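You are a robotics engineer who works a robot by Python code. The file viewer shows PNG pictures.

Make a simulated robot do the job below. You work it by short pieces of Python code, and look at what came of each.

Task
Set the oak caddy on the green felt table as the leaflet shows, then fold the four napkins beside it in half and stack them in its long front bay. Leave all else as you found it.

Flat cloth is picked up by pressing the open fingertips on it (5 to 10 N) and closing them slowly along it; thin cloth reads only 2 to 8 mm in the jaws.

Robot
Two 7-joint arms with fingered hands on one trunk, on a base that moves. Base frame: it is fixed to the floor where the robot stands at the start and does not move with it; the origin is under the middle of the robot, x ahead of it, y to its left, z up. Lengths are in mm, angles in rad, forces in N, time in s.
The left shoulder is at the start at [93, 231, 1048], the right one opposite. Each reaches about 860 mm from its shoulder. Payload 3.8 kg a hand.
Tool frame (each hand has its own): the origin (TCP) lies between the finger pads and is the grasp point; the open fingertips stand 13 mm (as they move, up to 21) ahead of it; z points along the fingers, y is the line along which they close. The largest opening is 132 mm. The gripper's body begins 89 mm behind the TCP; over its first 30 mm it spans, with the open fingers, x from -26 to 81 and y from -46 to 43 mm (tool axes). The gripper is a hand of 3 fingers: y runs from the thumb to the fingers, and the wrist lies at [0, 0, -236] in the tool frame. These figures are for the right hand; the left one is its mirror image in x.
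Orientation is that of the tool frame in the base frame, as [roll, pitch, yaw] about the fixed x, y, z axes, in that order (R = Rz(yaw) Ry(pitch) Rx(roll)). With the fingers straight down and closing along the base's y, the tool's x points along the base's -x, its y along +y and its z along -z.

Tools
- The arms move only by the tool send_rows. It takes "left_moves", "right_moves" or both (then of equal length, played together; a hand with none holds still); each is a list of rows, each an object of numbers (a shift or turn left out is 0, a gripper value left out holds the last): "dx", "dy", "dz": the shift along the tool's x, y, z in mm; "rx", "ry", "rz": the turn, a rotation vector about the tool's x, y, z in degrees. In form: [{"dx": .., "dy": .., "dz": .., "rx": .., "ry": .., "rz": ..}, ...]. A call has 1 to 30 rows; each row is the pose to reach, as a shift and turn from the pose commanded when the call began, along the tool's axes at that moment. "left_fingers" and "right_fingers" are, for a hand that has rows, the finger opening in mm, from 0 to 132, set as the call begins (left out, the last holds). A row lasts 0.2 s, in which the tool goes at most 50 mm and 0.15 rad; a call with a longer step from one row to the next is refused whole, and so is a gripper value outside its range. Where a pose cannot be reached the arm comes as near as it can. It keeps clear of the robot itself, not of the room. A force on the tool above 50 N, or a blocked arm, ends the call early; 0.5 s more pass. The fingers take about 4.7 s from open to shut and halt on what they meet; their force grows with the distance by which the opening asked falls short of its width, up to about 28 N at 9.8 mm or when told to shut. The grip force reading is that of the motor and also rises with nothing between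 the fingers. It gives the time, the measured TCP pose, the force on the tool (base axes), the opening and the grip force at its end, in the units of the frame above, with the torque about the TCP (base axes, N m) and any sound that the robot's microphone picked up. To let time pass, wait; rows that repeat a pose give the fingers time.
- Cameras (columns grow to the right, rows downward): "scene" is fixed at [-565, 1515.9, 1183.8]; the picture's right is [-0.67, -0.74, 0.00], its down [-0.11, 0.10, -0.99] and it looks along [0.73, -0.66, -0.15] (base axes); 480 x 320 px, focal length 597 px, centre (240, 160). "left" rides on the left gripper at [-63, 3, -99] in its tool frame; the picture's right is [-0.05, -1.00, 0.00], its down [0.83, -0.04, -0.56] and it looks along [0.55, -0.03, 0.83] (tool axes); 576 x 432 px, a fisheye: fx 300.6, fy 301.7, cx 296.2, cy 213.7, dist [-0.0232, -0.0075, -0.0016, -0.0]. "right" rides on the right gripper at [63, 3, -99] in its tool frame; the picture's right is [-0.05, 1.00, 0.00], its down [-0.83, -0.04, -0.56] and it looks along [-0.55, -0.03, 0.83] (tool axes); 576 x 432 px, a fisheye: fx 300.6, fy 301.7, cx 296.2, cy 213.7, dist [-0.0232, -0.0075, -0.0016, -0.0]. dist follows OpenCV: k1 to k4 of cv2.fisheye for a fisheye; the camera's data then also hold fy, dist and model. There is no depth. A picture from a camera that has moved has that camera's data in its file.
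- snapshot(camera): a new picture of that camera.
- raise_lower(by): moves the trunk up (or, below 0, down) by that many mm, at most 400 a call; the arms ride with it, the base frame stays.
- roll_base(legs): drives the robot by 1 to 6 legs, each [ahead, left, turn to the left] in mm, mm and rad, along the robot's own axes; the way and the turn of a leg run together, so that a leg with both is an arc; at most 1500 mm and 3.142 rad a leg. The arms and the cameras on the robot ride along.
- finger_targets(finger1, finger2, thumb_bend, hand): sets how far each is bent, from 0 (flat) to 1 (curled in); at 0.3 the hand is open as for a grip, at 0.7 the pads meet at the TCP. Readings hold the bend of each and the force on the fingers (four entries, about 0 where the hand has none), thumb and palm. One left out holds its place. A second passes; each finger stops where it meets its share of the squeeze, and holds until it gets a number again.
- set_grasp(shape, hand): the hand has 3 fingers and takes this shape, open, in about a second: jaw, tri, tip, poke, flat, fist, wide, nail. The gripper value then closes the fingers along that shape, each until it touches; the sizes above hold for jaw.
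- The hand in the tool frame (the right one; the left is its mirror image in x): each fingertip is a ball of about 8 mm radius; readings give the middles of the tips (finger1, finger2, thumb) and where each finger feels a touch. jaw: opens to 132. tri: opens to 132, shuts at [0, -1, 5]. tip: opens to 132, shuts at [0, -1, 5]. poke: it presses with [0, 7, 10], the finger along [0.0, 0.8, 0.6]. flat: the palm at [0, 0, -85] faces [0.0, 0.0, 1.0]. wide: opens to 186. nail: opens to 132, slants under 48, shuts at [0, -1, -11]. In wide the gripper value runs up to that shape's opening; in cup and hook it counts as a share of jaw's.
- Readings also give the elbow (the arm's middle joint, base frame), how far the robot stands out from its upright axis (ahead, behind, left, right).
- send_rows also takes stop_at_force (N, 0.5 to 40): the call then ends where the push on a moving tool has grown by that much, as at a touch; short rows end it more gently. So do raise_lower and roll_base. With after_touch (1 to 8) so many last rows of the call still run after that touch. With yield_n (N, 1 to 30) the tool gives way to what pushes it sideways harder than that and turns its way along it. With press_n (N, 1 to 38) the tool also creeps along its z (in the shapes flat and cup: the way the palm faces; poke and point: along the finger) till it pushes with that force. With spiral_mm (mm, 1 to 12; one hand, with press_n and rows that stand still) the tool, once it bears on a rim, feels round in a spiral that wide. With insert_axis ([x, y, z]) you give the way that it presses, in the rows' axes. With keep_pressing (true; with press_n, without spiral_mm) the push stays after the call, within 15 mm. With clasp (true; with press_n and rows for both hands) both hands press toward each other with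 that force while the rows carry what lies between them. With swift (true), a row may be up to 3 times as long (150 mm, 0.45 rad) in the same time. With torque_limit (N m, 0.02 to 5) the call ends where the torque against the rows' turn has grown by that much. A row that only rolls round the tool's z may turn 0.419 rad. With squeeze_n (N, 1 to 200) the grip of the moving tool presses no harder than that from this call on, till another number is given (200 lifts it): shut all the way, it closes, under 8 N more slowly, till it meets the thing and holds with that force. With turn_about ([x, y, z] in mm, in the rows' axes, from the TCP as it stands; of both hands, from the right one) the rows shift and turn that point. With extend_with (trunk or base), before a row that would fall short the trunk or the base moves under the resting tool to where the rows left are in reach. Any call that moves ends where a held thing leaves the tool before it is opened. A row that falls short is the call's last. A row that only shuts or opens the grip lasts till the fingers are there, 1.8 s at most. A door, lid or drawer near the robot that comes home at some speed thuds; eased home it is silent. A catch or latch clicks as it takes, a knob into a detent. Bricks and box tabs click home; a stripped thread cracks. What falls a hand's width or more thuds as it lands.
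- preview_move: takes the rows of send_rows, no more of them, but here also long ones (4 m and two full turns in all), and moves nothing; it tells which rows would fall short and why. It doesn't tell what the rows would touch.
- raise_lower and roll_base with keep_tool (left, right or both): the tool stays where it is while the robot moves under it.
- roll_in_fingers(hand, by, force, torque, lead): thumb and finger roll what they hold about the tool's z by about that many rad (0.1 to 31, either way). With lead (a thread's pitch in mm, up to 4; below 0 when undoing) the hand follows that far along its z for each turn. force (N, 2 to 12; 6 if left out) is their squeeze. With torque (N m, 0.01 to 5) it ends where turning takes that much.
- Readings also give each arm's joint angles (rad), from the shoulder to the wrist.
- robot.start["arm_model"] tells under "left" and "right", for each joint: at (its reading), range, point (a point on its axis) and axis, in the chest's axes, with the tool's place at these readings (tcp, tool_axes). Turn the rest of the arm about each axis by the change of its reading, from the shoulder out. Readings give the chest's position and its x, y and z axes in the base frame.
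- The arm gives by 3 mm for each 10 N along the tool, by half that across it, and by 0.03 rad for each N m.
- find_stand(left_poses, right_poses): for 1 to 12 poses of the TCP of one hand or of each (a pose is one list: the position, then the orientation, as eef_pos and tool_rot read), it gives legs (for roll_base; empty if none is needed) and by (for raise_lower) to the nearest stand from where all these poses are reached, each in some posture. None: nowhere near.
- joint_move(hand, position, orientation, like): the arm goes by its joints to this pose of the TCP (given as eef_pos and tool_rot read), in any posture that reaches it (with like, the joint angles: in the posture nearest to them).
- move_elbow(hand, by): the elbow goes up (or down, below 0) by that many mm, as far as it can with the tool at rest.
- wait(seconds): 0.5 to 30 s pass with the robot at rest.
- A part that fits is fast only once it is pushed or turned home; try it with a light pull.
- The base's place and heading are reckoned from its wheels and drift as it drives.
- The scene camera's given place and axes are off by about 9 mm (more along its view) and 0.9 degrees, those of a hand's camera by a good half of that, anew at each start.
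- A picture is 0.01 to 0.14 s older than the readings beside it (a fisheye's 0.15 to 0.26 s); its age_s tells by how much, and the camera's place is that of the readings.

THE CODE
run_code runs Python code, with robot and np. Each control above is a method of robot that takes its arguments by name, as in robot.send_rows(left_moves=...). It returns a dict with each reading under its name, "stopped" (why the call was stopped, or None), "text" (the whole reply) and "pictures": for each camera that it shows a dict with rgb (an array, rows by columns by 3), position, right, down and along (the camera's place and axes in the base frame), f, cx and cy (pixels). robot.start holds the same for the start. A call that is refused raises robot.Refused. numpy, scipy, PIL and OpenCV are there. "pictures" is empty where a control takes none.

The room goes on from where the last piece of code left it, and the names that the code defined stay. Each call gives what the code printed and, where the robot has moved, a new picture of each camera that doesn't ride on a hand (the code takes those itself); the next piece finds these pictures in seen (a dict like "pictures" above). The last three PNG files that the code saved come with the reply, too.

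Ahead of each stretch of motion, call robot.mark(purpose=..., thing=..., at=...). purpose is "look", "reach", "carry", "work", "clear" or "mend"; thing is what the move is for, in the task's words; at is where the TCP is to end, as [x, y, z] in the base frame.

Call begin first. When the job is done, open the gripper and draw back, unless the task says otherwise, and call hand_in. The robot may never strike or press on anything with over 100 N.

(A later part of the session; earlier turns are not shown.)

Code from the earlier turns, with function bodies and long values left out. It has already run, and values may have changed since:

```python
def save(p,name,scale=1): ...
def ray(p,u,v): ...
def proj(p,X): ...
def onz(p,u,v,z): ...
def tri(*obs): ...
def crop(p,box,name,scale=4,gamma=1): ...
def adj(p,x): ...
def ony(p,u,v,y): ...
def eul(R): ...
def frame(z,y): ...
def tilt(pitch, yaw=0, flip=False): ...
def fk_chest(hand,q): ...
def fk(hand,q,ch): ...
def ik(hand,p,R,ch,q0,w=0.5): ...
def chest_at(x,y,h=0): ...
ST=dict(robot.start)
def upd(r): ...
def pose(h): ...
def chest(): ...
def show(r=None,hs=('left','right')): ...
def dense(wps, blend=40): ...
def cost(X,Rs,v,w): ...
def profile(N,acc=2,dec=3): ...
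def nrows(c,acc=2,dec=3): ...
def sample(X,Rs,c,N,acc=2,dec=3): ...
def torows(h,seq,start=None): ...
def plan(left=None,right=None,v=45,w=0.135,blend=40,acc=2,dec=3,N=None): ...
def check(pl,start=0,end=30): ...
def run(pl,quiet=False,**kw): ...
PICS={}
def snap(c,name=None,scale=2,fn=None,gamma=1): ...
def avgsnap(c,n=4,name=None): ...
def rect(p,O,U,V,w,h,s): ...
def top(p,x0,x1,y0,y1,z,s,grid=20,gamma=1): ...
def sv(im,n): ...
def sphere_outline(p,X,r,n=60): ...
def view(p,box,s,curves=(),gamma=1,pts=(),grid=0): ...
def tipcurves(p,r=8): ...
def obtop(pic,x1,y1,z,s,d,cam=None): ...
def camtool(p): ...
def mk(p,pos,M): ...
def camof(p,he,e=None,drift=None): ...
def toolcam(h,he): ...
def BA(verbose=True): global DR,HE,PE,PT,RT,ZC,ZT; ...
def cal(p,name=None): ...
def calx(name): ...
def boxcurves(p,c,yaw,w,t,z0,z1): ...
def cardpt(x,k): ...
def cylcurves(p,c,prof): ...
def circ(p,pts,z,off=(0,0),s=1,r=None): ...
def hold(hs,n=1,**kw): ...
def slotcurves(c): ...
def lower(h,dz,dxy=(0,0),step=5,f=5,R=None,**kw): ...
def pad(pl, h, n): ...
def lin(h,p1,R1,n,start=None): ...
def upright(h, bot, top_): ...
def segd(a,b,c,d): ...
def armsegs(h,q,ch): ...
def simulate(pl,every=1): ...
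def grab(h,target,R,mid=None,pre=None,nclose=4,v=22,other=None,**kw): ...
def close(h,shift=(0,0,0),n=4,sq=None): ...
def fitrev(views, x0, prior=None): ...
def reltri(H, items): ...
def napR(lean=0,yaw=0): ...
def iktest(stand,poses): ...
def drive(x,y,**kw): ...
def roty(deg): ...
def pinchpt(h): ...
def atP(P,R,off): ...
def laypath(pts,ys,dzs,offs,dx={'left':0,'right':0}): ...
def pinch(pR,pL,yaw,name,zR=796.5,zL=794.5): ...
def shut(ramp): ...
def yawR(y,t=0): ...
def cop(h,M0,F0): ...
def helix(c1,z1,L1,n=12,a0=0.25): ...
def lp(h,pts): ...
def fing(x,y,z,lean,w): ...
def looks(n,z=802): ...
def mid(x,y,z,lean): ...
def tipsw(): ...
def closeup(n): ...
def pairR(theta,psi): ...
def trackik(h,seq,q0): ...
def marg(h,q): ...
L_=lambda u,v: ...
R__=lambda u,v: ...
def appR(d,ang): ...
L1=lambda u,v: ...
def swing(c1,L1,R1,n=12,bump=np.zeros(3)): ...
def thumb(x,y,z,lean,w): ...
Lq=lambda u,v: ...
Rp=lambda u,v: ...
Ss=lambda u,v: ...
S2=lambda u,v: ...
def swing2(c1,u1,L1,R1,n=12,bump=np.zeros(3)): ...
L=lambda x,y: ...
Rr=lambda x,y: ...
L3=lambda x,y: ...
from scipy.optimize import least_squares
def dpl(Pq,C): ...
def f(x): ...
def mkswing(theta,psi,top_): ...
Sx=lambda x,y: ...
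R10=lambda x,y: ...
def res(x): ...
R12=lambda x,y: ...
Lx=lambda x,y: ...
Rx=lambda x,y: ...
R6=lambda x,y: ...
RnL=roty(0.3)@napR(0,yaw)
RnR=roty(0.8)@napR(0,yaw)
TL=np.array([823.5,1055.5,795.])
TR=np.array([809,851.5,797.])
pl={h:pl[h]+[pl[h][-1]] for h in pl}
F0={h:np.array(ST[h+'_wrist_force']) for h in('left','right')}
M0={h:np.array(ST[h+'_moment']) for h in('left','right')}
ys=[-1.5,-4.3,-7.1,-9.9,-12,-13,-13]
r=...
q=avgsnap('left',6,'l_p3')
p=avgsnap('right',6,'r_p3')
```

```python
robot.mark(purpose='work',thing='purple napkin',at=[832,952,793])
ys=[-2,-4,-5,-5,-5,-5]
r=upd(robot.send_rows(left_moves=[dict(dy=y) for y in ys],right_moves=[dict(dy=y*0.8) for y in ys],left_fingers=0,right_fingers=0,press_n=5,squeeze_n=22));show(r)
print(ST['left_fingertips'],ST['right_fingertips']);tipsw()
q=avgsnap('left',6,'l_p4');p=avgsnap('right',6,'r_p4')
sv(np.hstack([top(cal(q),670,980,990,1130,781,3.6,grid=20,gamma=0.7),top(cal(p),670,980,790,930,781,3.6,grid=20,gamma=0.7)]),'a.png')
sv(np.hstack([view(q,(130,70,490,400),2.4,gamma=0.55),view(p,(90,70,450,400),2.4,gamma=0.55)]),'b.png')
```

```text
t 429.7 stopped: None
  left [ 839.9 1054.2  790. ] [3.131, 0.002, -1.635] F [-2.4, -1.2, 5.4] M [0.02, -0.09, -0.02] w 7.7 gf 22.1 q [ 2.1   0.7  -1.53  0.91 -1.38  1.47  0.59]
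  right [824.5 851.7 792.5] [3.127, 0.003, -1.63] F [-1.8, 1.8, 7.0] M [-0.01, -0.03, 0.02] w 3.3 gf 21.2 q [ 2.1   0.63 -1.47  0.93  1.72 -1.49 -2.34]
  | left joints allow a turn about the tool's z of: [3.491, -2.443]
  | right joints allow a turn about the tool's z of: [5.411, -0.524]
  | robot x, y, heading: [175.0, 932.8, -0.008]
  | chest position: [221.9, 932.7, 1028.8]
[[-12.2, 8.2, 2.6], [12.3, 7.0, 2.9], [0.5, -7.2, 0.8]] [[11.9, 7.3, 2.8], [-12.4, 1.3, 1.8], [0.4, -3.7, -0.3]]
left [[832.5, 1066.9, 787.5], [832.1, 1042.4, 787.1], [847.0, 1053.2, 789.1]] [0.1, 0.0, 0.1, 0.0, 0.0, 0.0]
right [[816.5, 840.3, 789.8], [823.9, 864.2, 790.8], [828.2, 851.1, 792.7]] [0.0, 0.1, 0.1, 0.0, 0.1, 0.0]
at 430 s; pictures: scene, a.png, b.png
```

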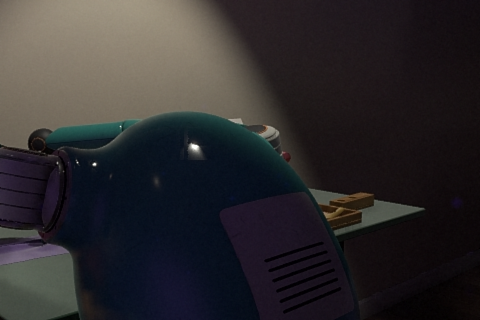

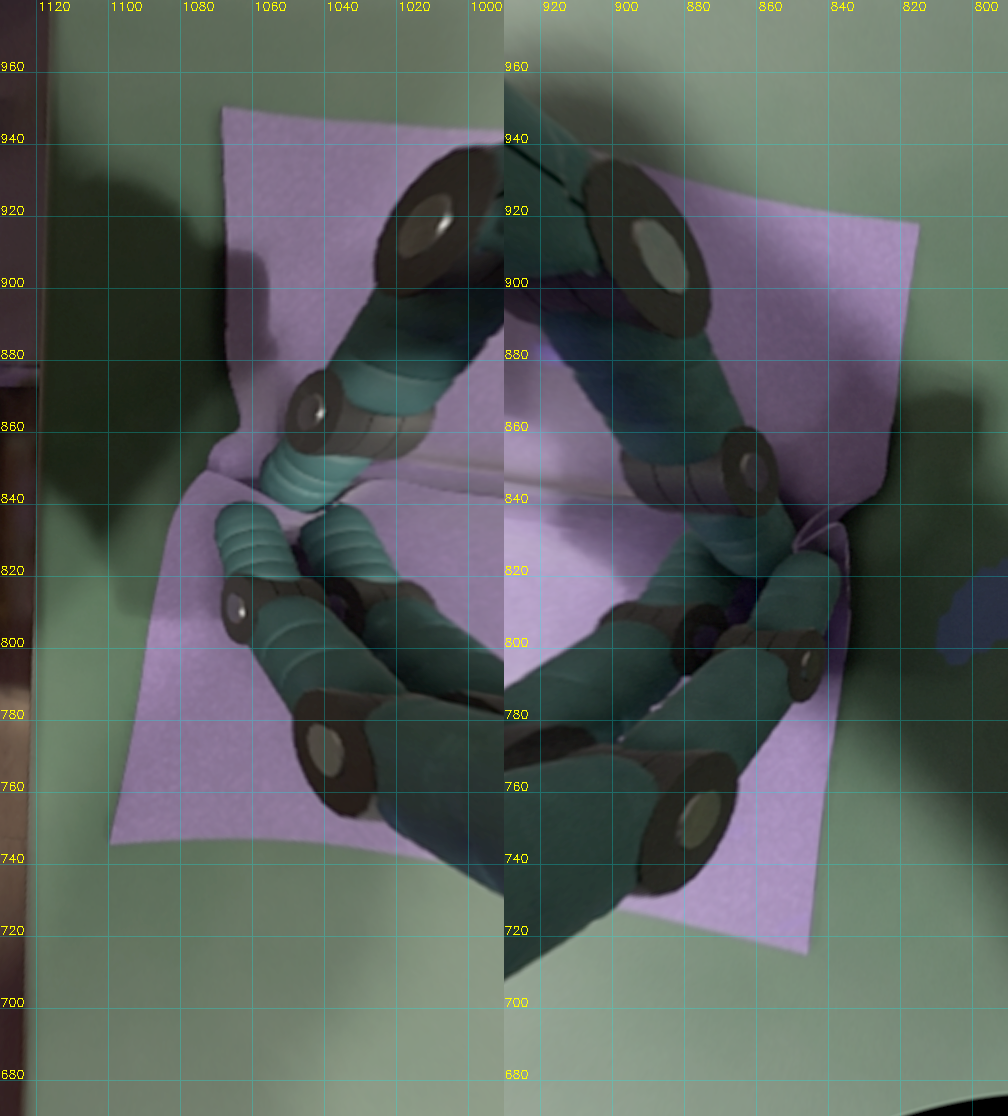

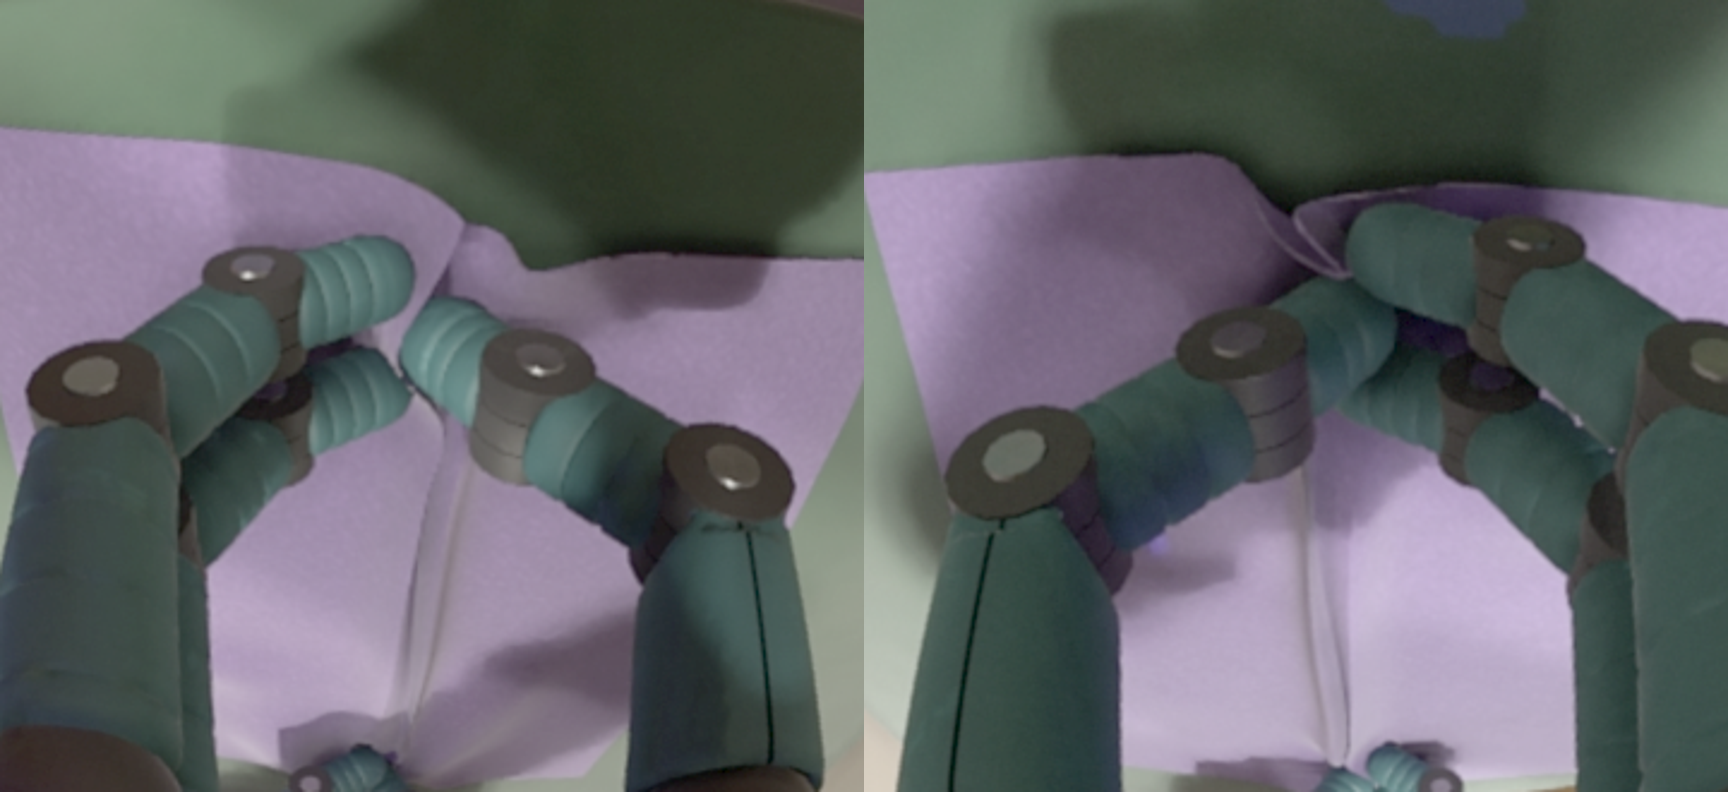

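```python
robot.mark(purpose='work',thing='purple napkin',at=[826,953,850])
pL_,RL_=pose('left');pR_,RR_=pose('right')
pl=plan(left=[(pL_+[0,-2,8],RL_),(pL_+[-6,-3,60],RL_)],right=[(pR_+[0,2,8],RR_),(pR_+[-4,3,58],RR_)],v=9,blend=5,acc=3,dec=2)
run(pl);print(ST['left_fingertips'],ST['right_fingertips'])
q=avgsnap('left',6,'l_p5');p=avgsnap('right',6,'r_p5');s=avgsnap('scene',6,'s_p5')
sv(np.hstack([view(q,(110,70,490,420),2.3,gamma=0.55),view(p,(90,70,470,420),2.3,gamma=0.55)]),'b.png')
sv(np.hstack([view(q,(230,120,380,270),5.6,gamma=0.55),view(p,(220,120,370,270),5.6,gamma=0.55)]),'a.png')
```

```text
t 432.3 stopped: None
  left [ 835.5 1051.9  847.3] [3.129, 0.004, -1.632] F [-0.4, -0.9, 0.0] M [0.02, -0.06, 0.0] w 5.9 gf 21.8 q [ 2.19  0.73 -1.5   0.94 -1.35  1.56  0.62]
  right [821.8 853.7 847.9] [3.126, 0.003, -1.63] F [-0.2, 1.0, 0.1] M [-0.03, -0.05, 0.01] w 1.1 gf 21.7 q [ 2.17  0.65 -1.42  0.94  1.74 -1.59 -2.33]
  | left joints allow a turn about the tool's z of: [3.491, -2.443]
  | right joints allow a turn about the tool's z of: [5.411, -0.698]
  | robot x, y, heading: [175.0, 932.8, -0.008]
  | chest position: [223.0, 932.9, 1028.9]
[[-12.1, 6.9, 3.6], [11.9, 4.8, 3.5], [0.1, -5.8, 1.0]] [[12.2, 6.2, 3.7], [-11.3, 0.6, 2.3], [-0.4, -2.6, 0.7]]
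at 432 s; pictures: scene, b.png, a.png
```

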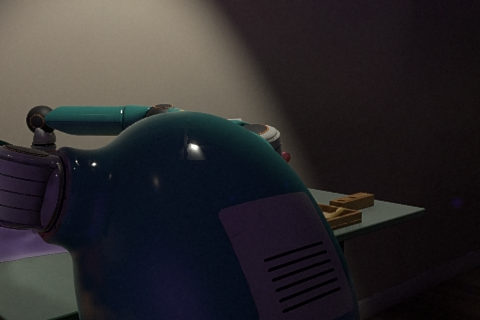

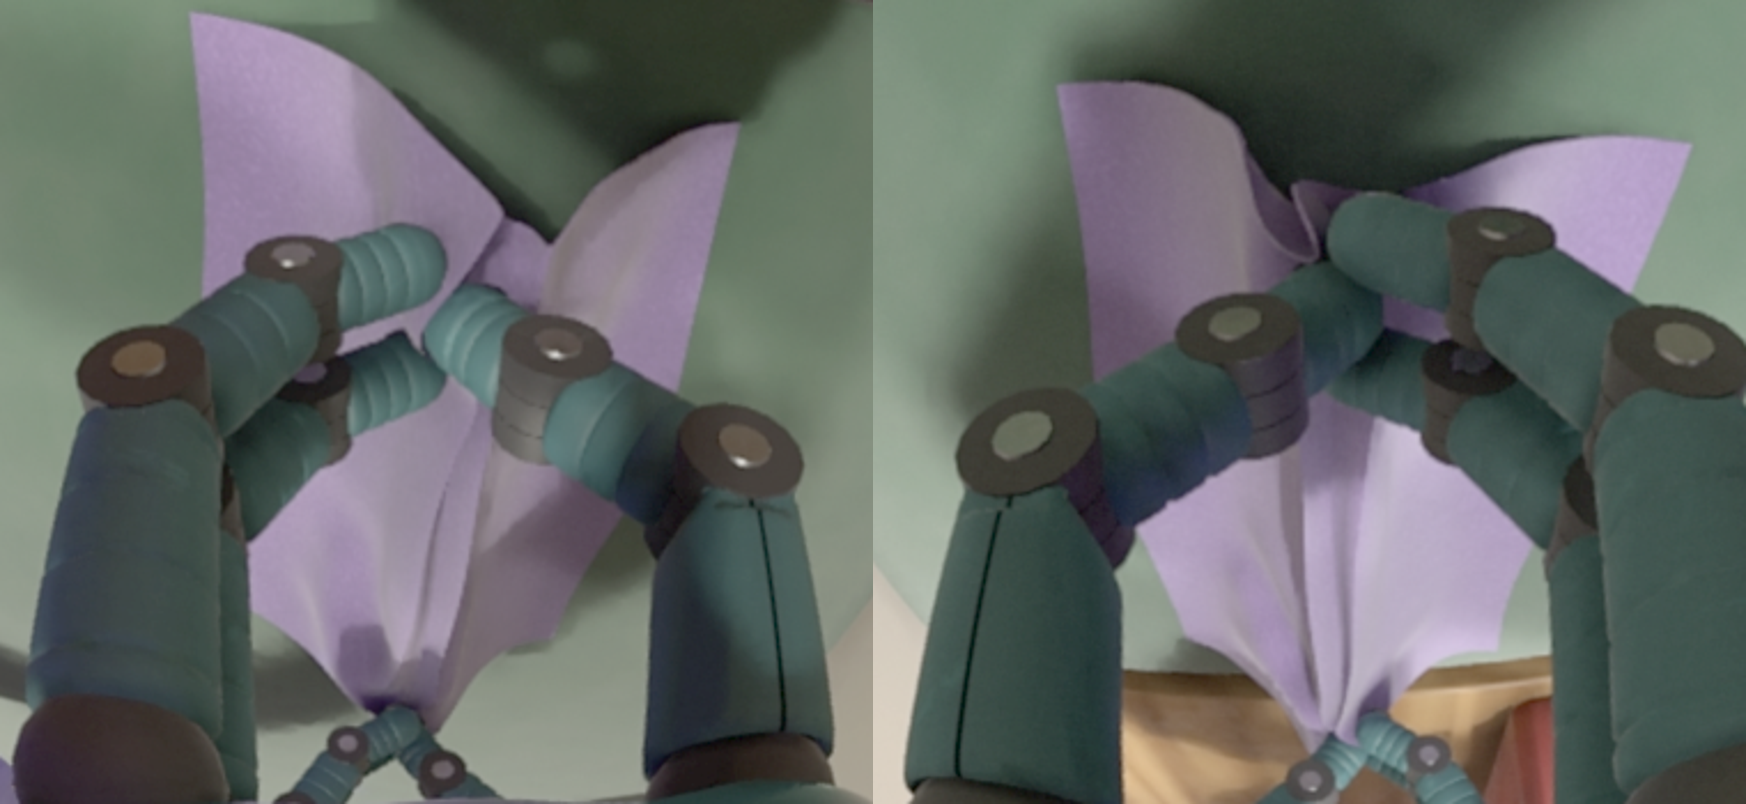

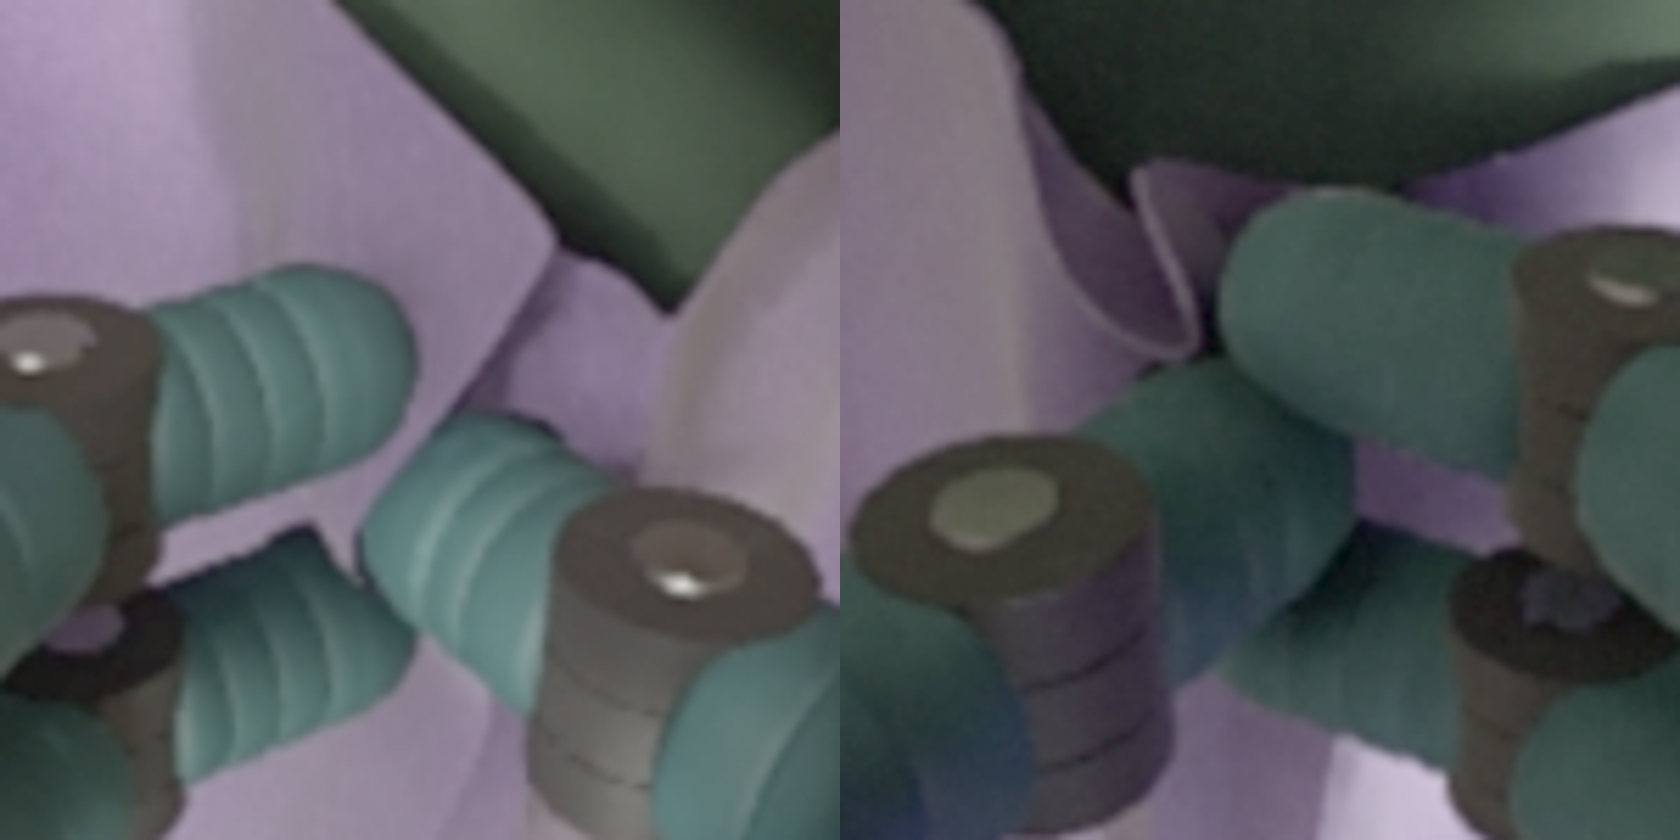

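```python
offs={h:np.array([0,pinchpt(h)[1],4.0]) for h in('left','right')}
P={h:pose(h)[0]+pose(h)[1]@offs[h] for h in offs}
L0=np.linalg.norm(P['left']-P['right']);bx,by,bh=ST['robot x, y, heading'];print(L0)
c0=(P['left']+P['right'])/2;u0=(P['left']-P['right'])/L0;L1=L0-4
def pairwp(c,u,L,R): return {h:atP(np.array(c)+sg*L/2*np.array(u),R,offs[h]) for h,sg in(('left',1),('right',-1))}
um=u0*0.5+np.array([0,.5,0]);um/=np.linalg.norm(um)
ws=[pairwp(c0+[-4,0,30],u0,L1,napR(1,-3.5)),pairwp(c0+[-22,-3,72],u0,L1,napR(2,-3.5)),pairwp(c0+[-60,-9,97],um,L1,napR(4,-1.7)),pairwp([bx+550,by+2,946],[0,1,0],L1,napR(6))]
pl=plan(left=[w['left'] for w in ws],right=[w['right'] for w in ws],v=16,blend=20)
print(np.round([np.linalg.norm((a[0]+a[1]@offs['left'])-(b[0]+b[1]@offs['right'])) for a,b in zip(pl['left'],pl['right'])],1))
r=check(pl)
if 'every row is in reach' in r['text']:
    robot.mark(purpose='work',thing='purple napkin',at=[725,935,950]);run(pl);print(ST['left_fingertips'],ST['right_fingertips'])
    q=avgsnap('left',6,'l_p6');p=avgsnap('right',6,'r_p6');s=avgsnap('scene',8,'s_p6')
    sv(np.hstack([view(q,(180,40,420,420),3,gamma=0.55),view(p,(170,40,410,420),3,gamma=0.55)]),'b.png');sv(view(s,(0,140,160,290),7,gamma=0.55),'a.png')
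```

```text
198.68218719268853
[198.  196.8 195.3 194.5 194.3 194.1 193.9 193.9 194.  194.1 194.3 194.5 194.6 194.7]
rows 14 preview: every row is in reach
left fingertips at the last pose, as now bent (base frame): [[718.0, 1044.0, 946.0], [720.0, 1020.0, 946.0], [731.0, 1032.0, 950.0]]
right fingertips at the last pose, as now bent (base frame): [[719.0, 825.0, 945.0], [724.0, 849.0, 947.0], [727.0, 837.0, 949.0]]
t 435.7 stopped: None
  left [ 724.2 1032.5  950.1] [-3.04, -0.002, -1.567] F [-0.6, -0.8, 0.0] M [0.03, -0.1, 0.0] w 5.7 gf 22.1 q [ 2.37  1.02 -1.44  1.61 -1.31  1.6   1.13]
  right [724.7 837.4 949.4] [-3.042, 0.0, -1.576] F [-0.4, 0.7, 0.3] M [0.0, -0.07, 0.01] w 1.1 gf 21.8 q [ 2.32  0.98 -1.36  1.59  1.79 -1.65 -2.01]
  | left joints allow a turn about the tool's z of: [4.014, -1.92]
  | right joints allow a turn about the tool's z of: [5.236, -0.873]
  | robot x, y, heading: [175.0, 932.7, -0.008]
  | chest position: [223.2, 932.8, 1028.4]
[[-12.1, 6.9, 3.6], [11.9, 4.8, 3.5], [0.1, -5.8, 1.0]] [[12.2, 6.2, 3.7], [-11.3, 0.6, 2.3], [-0.4, -2.6, 0.7]]
at 437 s; pictures: scene, b.png, a.png
```

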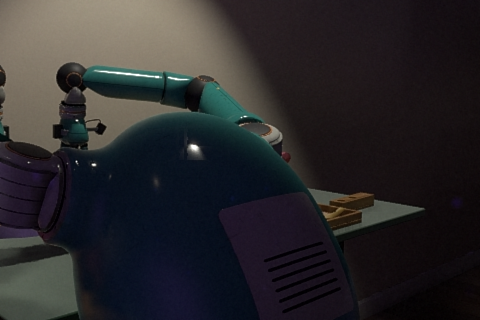

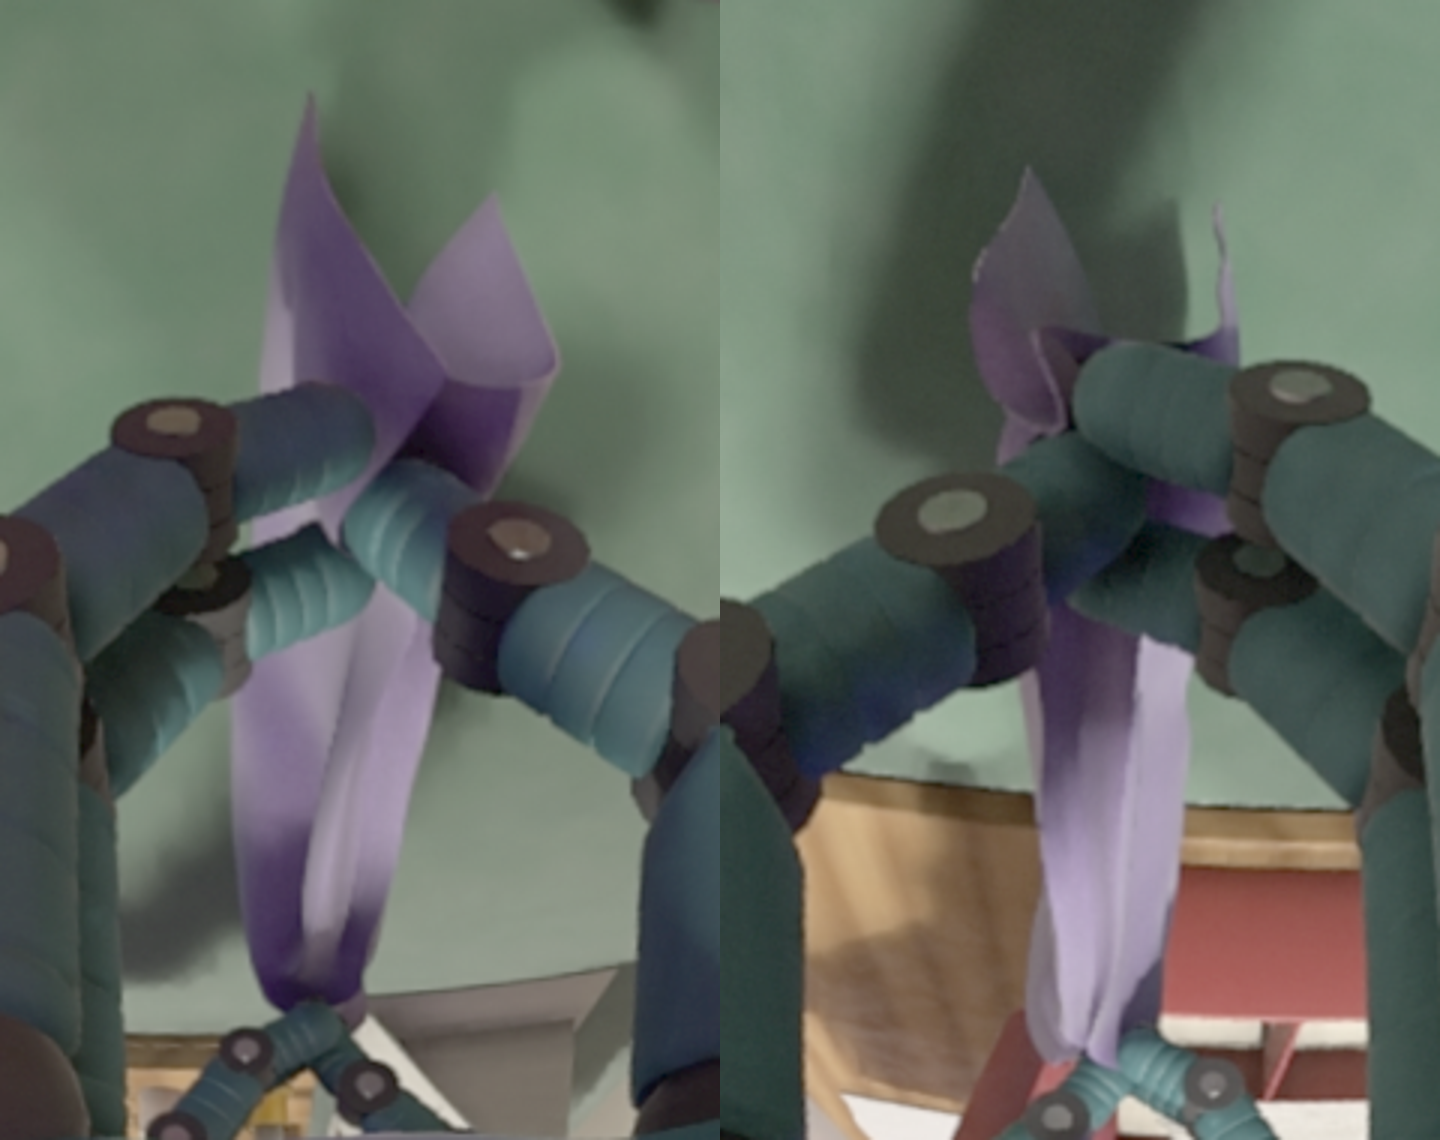

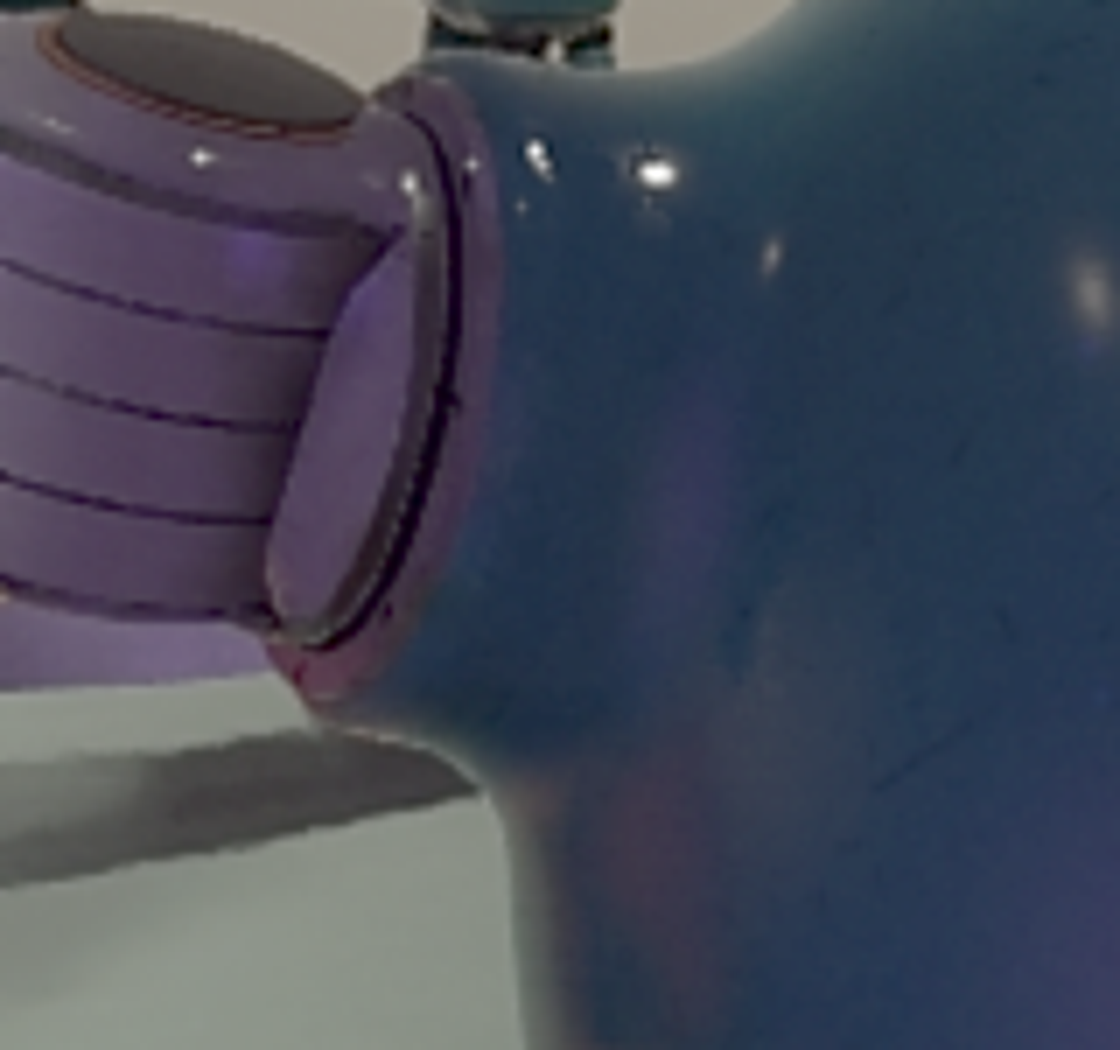

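```python
robot.mark(purpose='carry',thing='purple napkin',at=[545,302,950])
bx,by,bh=ST['robot x, y, heading'];c_,s_=np.cos(bh),np.sin(bh)
def leg(dx,dy): return [float(c_*dx+s_*dy),float(-s_*dx+c_*dy),0.0]
r=upd(robot.roll_base(legs=[leg(-2-bx,680-by),leg(-6,305-680)]));show(r);print(ST['left_fingertips'],ST['right_fingertips'])
s=avgsnap('scene',10,'s_p7');q=avgsnap('left',6,'l_p7');p=avgsnap('right',6,'r_p7')
sv(view(s,(225,145,365,250),9,gamma=0.55),'a.png');sv(np.hstack([view(q,(180,40,420,420),3,gamma=0.55),view(p,(170,40,410,420),3,gamma=0.55)]),'b.png')
sv(np.hstack([top(cal(q),380,680,260,520,812.3,2.6,grid=20,gamma=0.6),top(cal(p),380,680,110,370,812.3,2.6,grid=20,gamma=0.6)]),'c.png')
```

```text
t 443.0 stopped: None
  left [538.6 398.1 949.9] [-3.042, 0.0, -1.574] F [-0.6, -0.8, 0.2] M [0.04, -0.1, 0.0] w 5.7 gf 21.8 q [ 2.37  1.02 -1.44  1.61 -1.31  1.6   1.12]
  right [537.2 203.1 949.4] [-3.035, 0.0, -1.581] F [0.0, 0.7, 0.1] M [-0.02, -0.01, 0.01] w 1.1 gf 22.0 q [ 2.32  0.98 -1.35  1.59  1.79 -1.64 -2.  ]
  | robot x, y, heading: [-15.2, 302.6, -0.013]
  | chest position: [36.6, 301.5, 1028.2]
[[-12.1, 6.9, 3.6], [11.9, 4.8, 3.5], [0.1, -5.8, 1.0]] [[12.2, 6.2, 3.7], [-11.3, 0.6, 2.3], [-0.4, -2.6, 0.7]]
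at 444 s; pictures: scene, a.png, b.png, c.png
```

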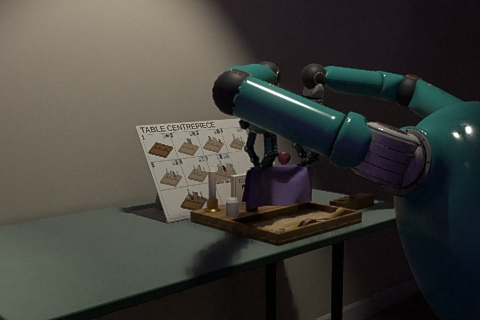

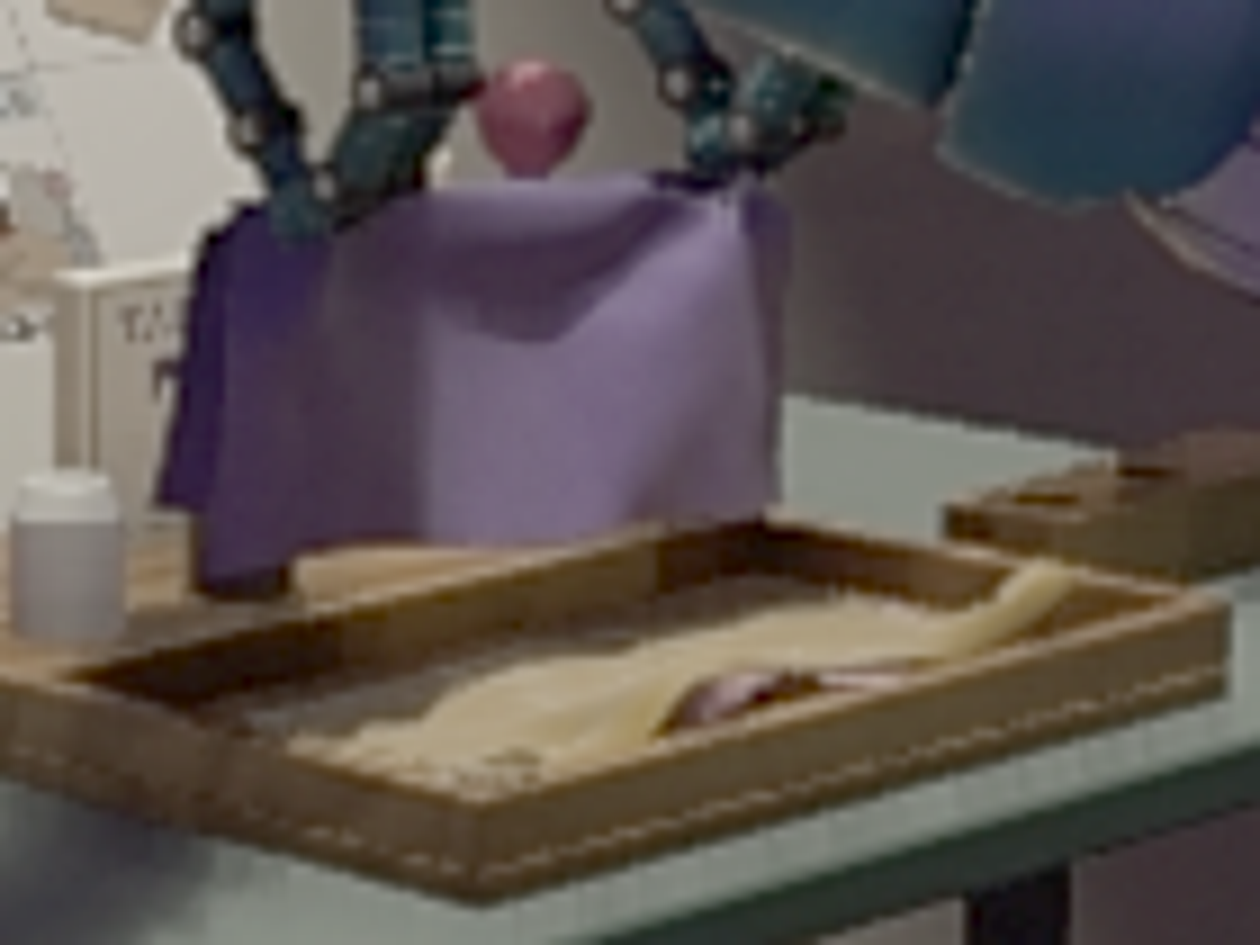

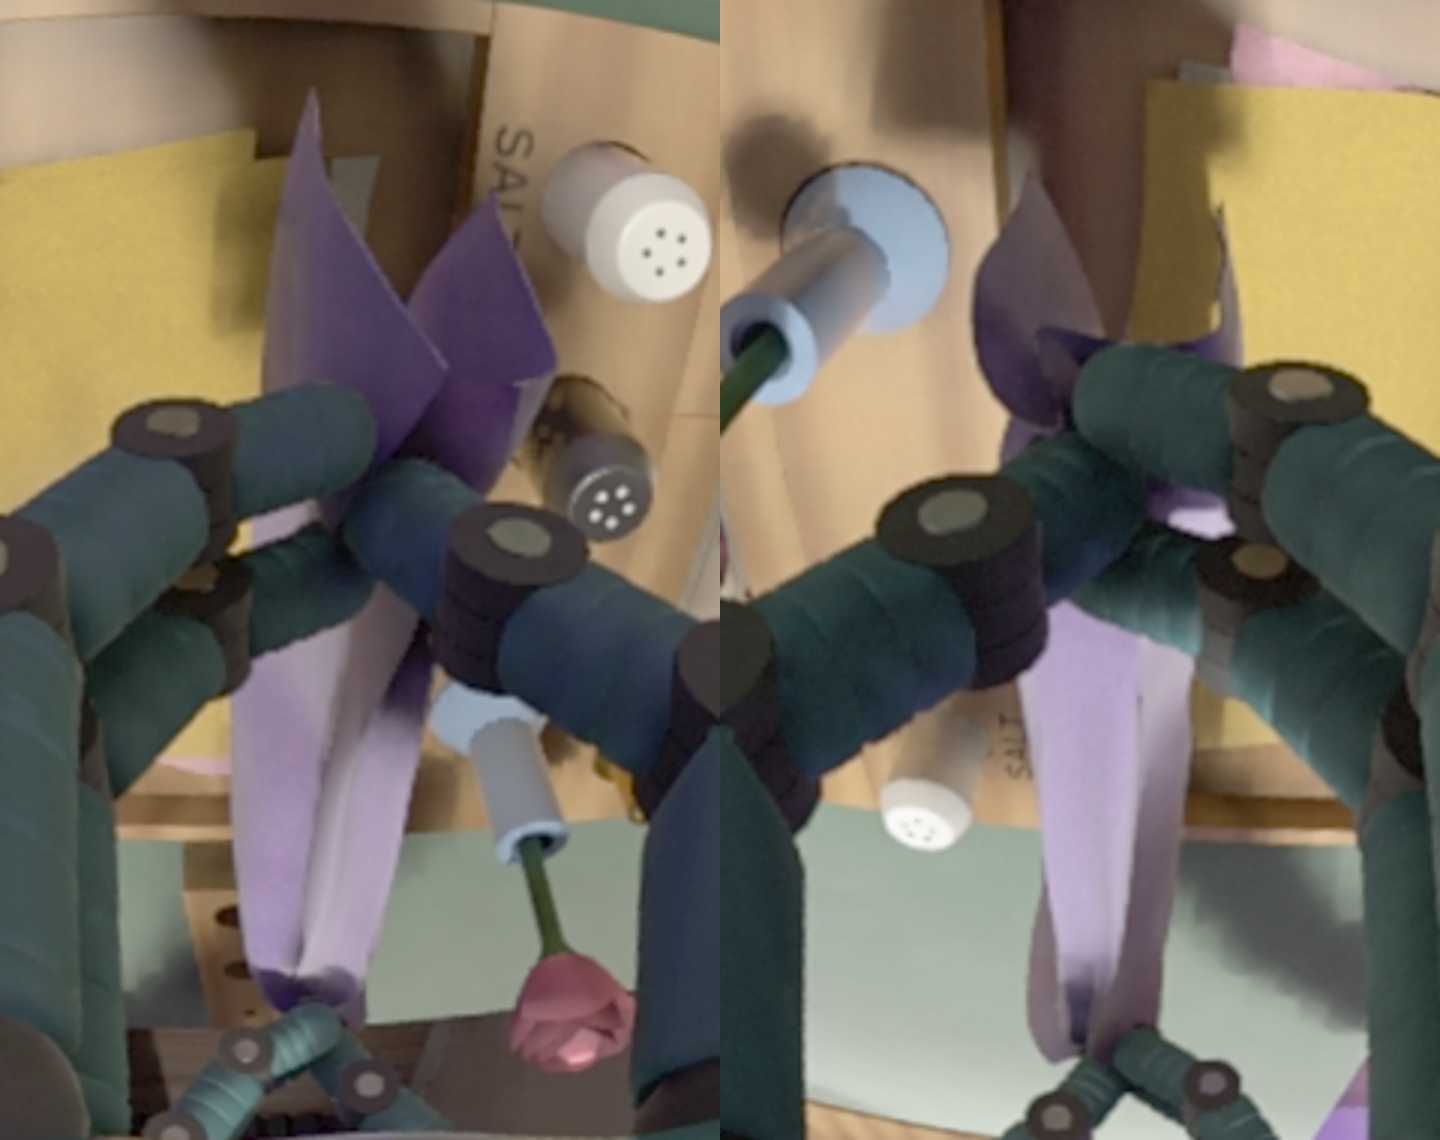

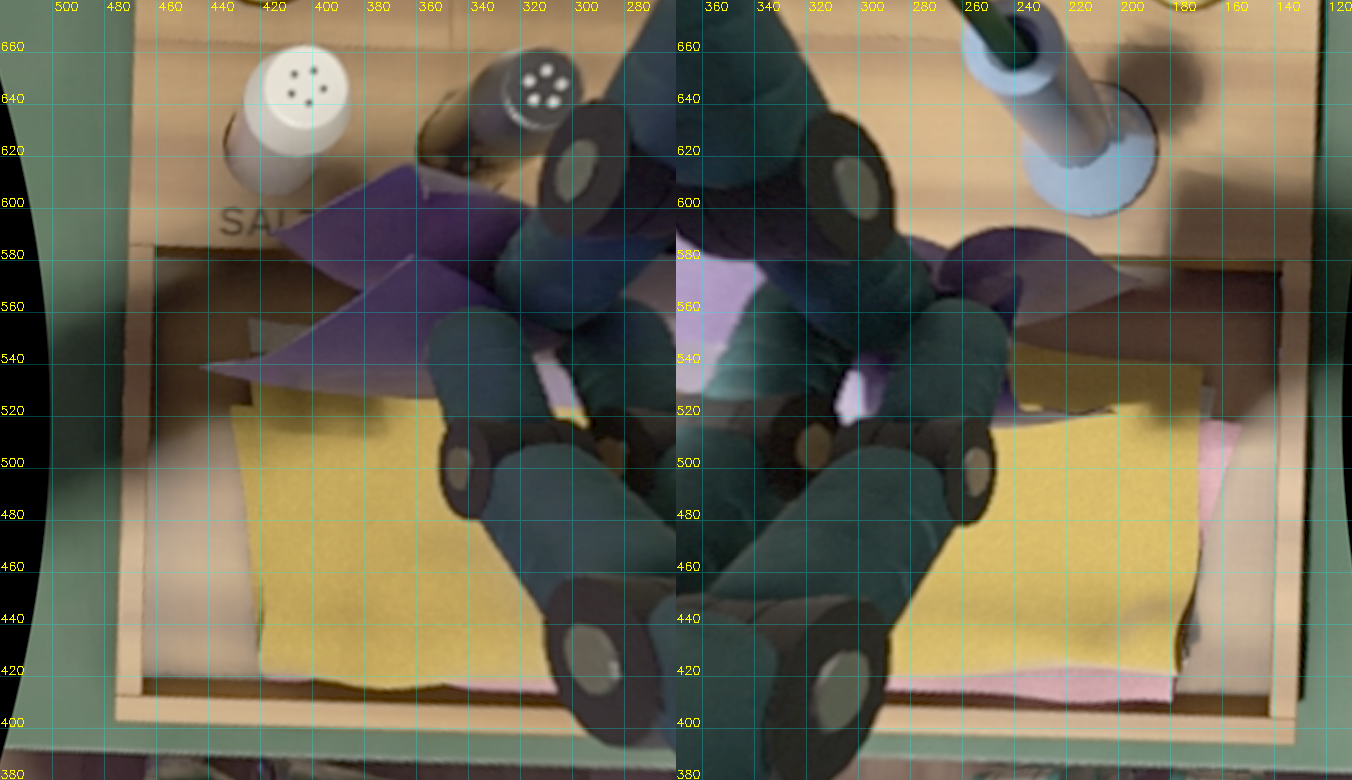

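```python
Wp=np.array([[403,475.5,812.3],[394,132.5,812.3],[585,461,812.3],[579,137.5,812.3]])
Ip=np.array([[515,595],[1097,437],[195,493],[730,370]])/7+[205,150]
tipL=pose('left')[0]+pose('left')[1]@np.array(ST['left_fingertips'][0]);tipR=pose('right')[0]+pose('right')[1]@np.array(ST['right_fingertips'][1])
Wp=np.vstack([Wp,tipL,tipR]);Ip=np.vstack([Ip,np.array([[297,212],[715,143]])/9+[225,145]])
def f(x): return np.r_[(proj(camof(PICS['s_p7'],HE['scene'],np.array([0,0,x[3],0,0,0]),np.array(DR)+x[:3]*[1,1,0.001]),Wp)-Ip).ravel(),x*0.02]
so=least_squares(f,np.zeros(4));print(so.x,so.fun.round(1))
DR3=np.array(DR)+so.x[:3]*[1,1,0.001];EZ3=np.array([0,0,so.x[3],0,0,0])
S7=camof(PICS['s_p7'],HE['scene'],EZ3,DR3);Q7=cal('l_p7');P7=cal('r_p7')
offs={h:np.array([0,pinchpt(h)[1],4.0]) for h in('left','right')}
P={h:pose(h)[0]+pose(h)[1]@offs[h] for h in offs};print(P)
for n,c,h in[('L near',tri((Q7,284.3,69.3),(S7,247.8,210)),'left'),('L far',tri((Q7,344.3,103.3),(S7,242.2,201.1)),'left'),('R near',tri((P7,336.7,107.7),(S7,311.7,201.1)),'right')]:
    print(n,c,(c[0]-P[h]).round(0))
print('R far',[onz(P7,273.3,97.3,z).round(0) for z in(830,845,860)])
sv(view(PICS['s_p7'],(235,158,325,220),14,gamma=0.5),'a.png')
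```

```text
[-16.69 -12.03 -43.48  -0.39] [ 0.4 -1.1  0.7 -0.9 -2.  -0.2  0.1 -0.7  0.6  1.8  0.2  1.1 -0.3 -0.2 -0.9 -0. ]
{'left': array([538.97, 398.1 , 945.92]), 'right': array([537.23, 203.1 , 945.38])}
L near (array([536.58, 446.58, 845.29]), [0.2, 0.2]) [  -2.   48. -101.]
L far (array([576.8 , 426.82, 859.93]), [0.2, 0.2]) [ 38.  29. -86.]
R near (array([522.8 , 196.49, 832.8 ]), [0.9, 0.9]) [ -14.   -7. -113.]
R far [array([568., 188., 830.]), array([565., 184., 845.]), array([562., 181., 860.])]
at 444 s; pictures: a.png
```

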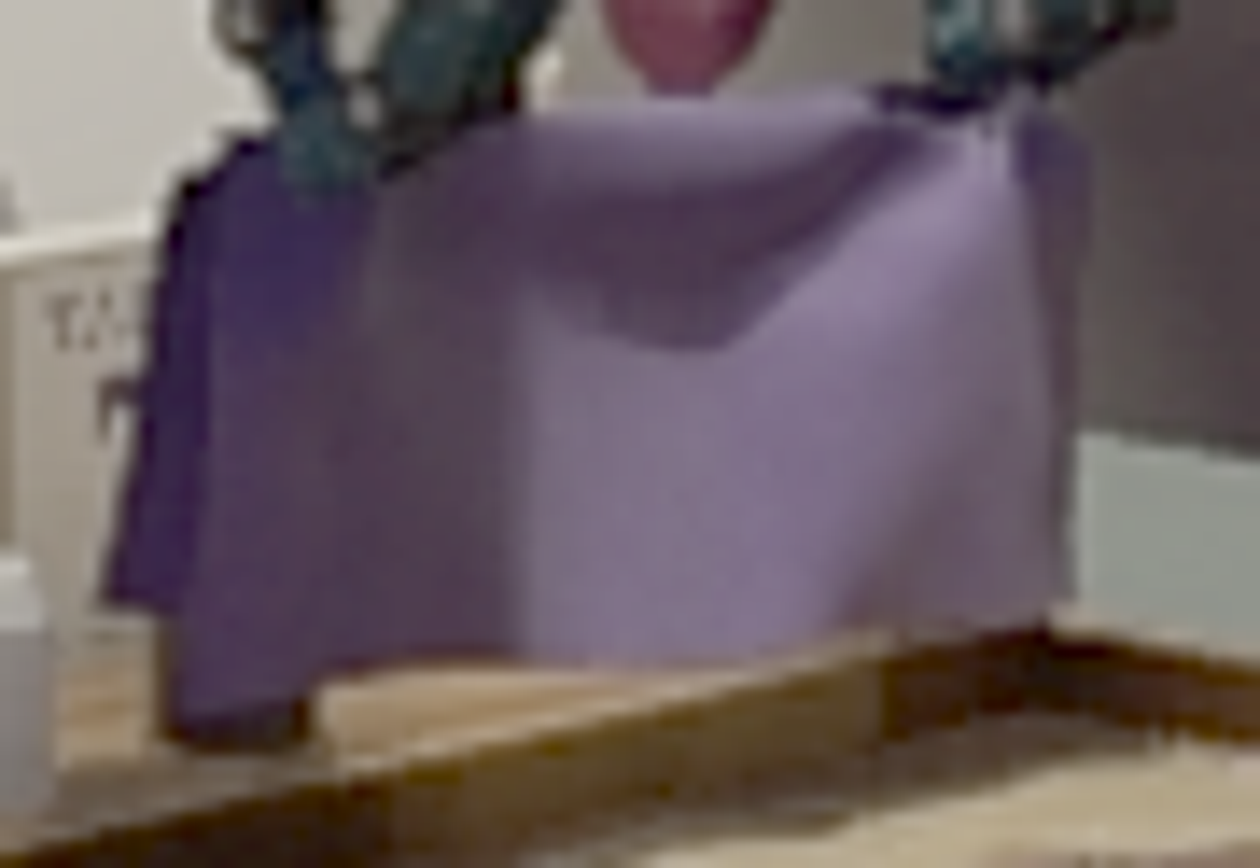

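```python
yL,yR=387.5,193
WL=lp('left',[(546,391.5,930,10),(548,yL,910,13),(523,yL,893,16),(488,yL,878,20),(461,yL,856,23),(449,yL,834,24)])
WR=lp('right',[(551,197,934,11),(555,yR,919,14),(526,yR,898,17),(486,yR,881,21),(457,yR,857,24),(445,yR,833,24)])
pl=plan(left=WL,right=WR,v=12,w=0.05,blend=10);print(len(pl['left']))
rose=np.array([624,220,948.])
for a,b in list(zip(pl['left'],pl['right']))[::2]:
    k=b[0]+b[1]@np.array([0,-47,-42]);print(a[0].round(),b[0].round(),'L %.1f'%np.linalg.norm(a[0]+a[1]@offs['left']-b[0]-b[1]@offs['right']),'knuckle-rose %.0f'%np.linalg.norm(k-rose))
simulate(pl,30);r=check(pl)
```

```text
18
[540. 397. 947.] [540. 202. 947.] L 194.9 knuckle-rose 66
[545. 391. 931.] [551. 197. 936.] L 194.7 knuckle-rose 57
[542. 388. 911.] [545. 193. 916.] L 194.7 knuckle-rose 56
[525. 388. 899.] [526. 193. 903.] L 194.5 knuckle-rose 71
[505. 388. 890.] [505. 193. 894.] L 194.5 knuckle-rose 92
[486. 388. 881.] [484. 193. 884.] L 194.5 knuckle-rose 114
[469. 388. 868.] [466. 193. 870.] L 194.5 knuckle-rose 135
[455. 388. 852.] [451. 193. 852.] L 194.5 knuckle-rose 154
[449. 388. 840.] [445. 193. 839.] L 194.5 knuckle-rose 164
0 gap 195  l [540. 397. 947.] e0 elb[ 364.  655. 1152.] q[ 2.4  1.  -1.4  1.6 -1.3  1.6  1.1] r [540. 202. 947.] e0 elb[ 363.  -54. 1139.] q[ 2.3  1.  -1.4  1.6  1.8 -1.6 -2. ]
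17 gap 195  l [447. 388. 838.] e0 elb[ 364.  679. 1121.] q[ 2.3  1.1 -1.6  2.3 -1.8  1.4  1.8] r [444. 193. 837.] e0 elb[ 349. -102. 1101.] q[ 2.2  1.1 -1.5  2.3  1.3 -1.5 -1.4]
rows 18 preview: every row is in reach
left fingertips at the last pose, as now bent (base frame): [[442.0, 400.0, 832.0], [444.0, 376.0, 833.0], [453.0, 388.0, 839.0]]
right fingertips at the last pose, as now bent (base frame): [[440.0, 182.0, 831.0], [444.0, 206.0, 834.0], [446.0, 194.0, 837.0]]
at 444 s; pictures: scene
```

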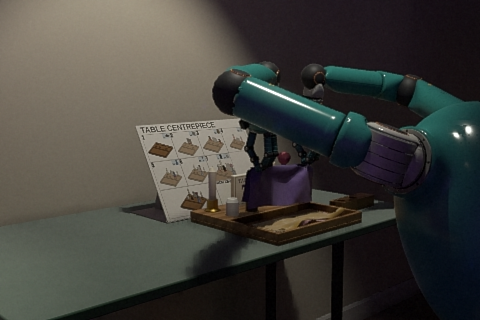

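```python
robot.mark(purpose='carry',thing='purple napkin',at=[446,290,837]);run(pl);tipsw();looks('_p8',808)
```

```text
t 447.7 stopped: None
  left [447.9 388.9 837.7] [-2.721, 0.0, -1.572] F [-0.2, -0.5, 0.3] M [0.04, 0.0, 0.01] w 5.3 gf 21.9 q [ 2.25  1.07 -1.55  2.32 -1.85  1.41  1.8 ]
  right [443.7 194.6 837.3] [-2.726, -0.002, -1.571] F [0.0, 0.5, -0.1] M [-0.03, -0.01, -0.01] w 0.9 gf 22.4 q [ 2.16  1.12 -1.45  2.34  1.28 -1.46 -1.41]
  | left joints allow a turn about the tool's z of: [4.887, -1.222]
  | right joints allow a turn about the tool's z of: [4.538, -1.571]
  | robot x, y, heading: [-15.3, 302.9, -0.013]
  | chest position: [36.5, 302.6, 1028.1]
left [[444.3, 401.0, 832.7], [444.9, 377.0, 832.5], [452.9, 389.4, 838.4]] [0.0, 0.0, 0.0, 0.0, 0.0, 0.0]
right [[439.5, 182.4, 831.4], [444.1, 205.9, 834.9], [446.4, 195.0, 837.7]] [0.0, 0.0, 0.0, 0.0, 0.0, 0.0]
at 448 s; pictures: scene, a.png, b.png, c.png
```

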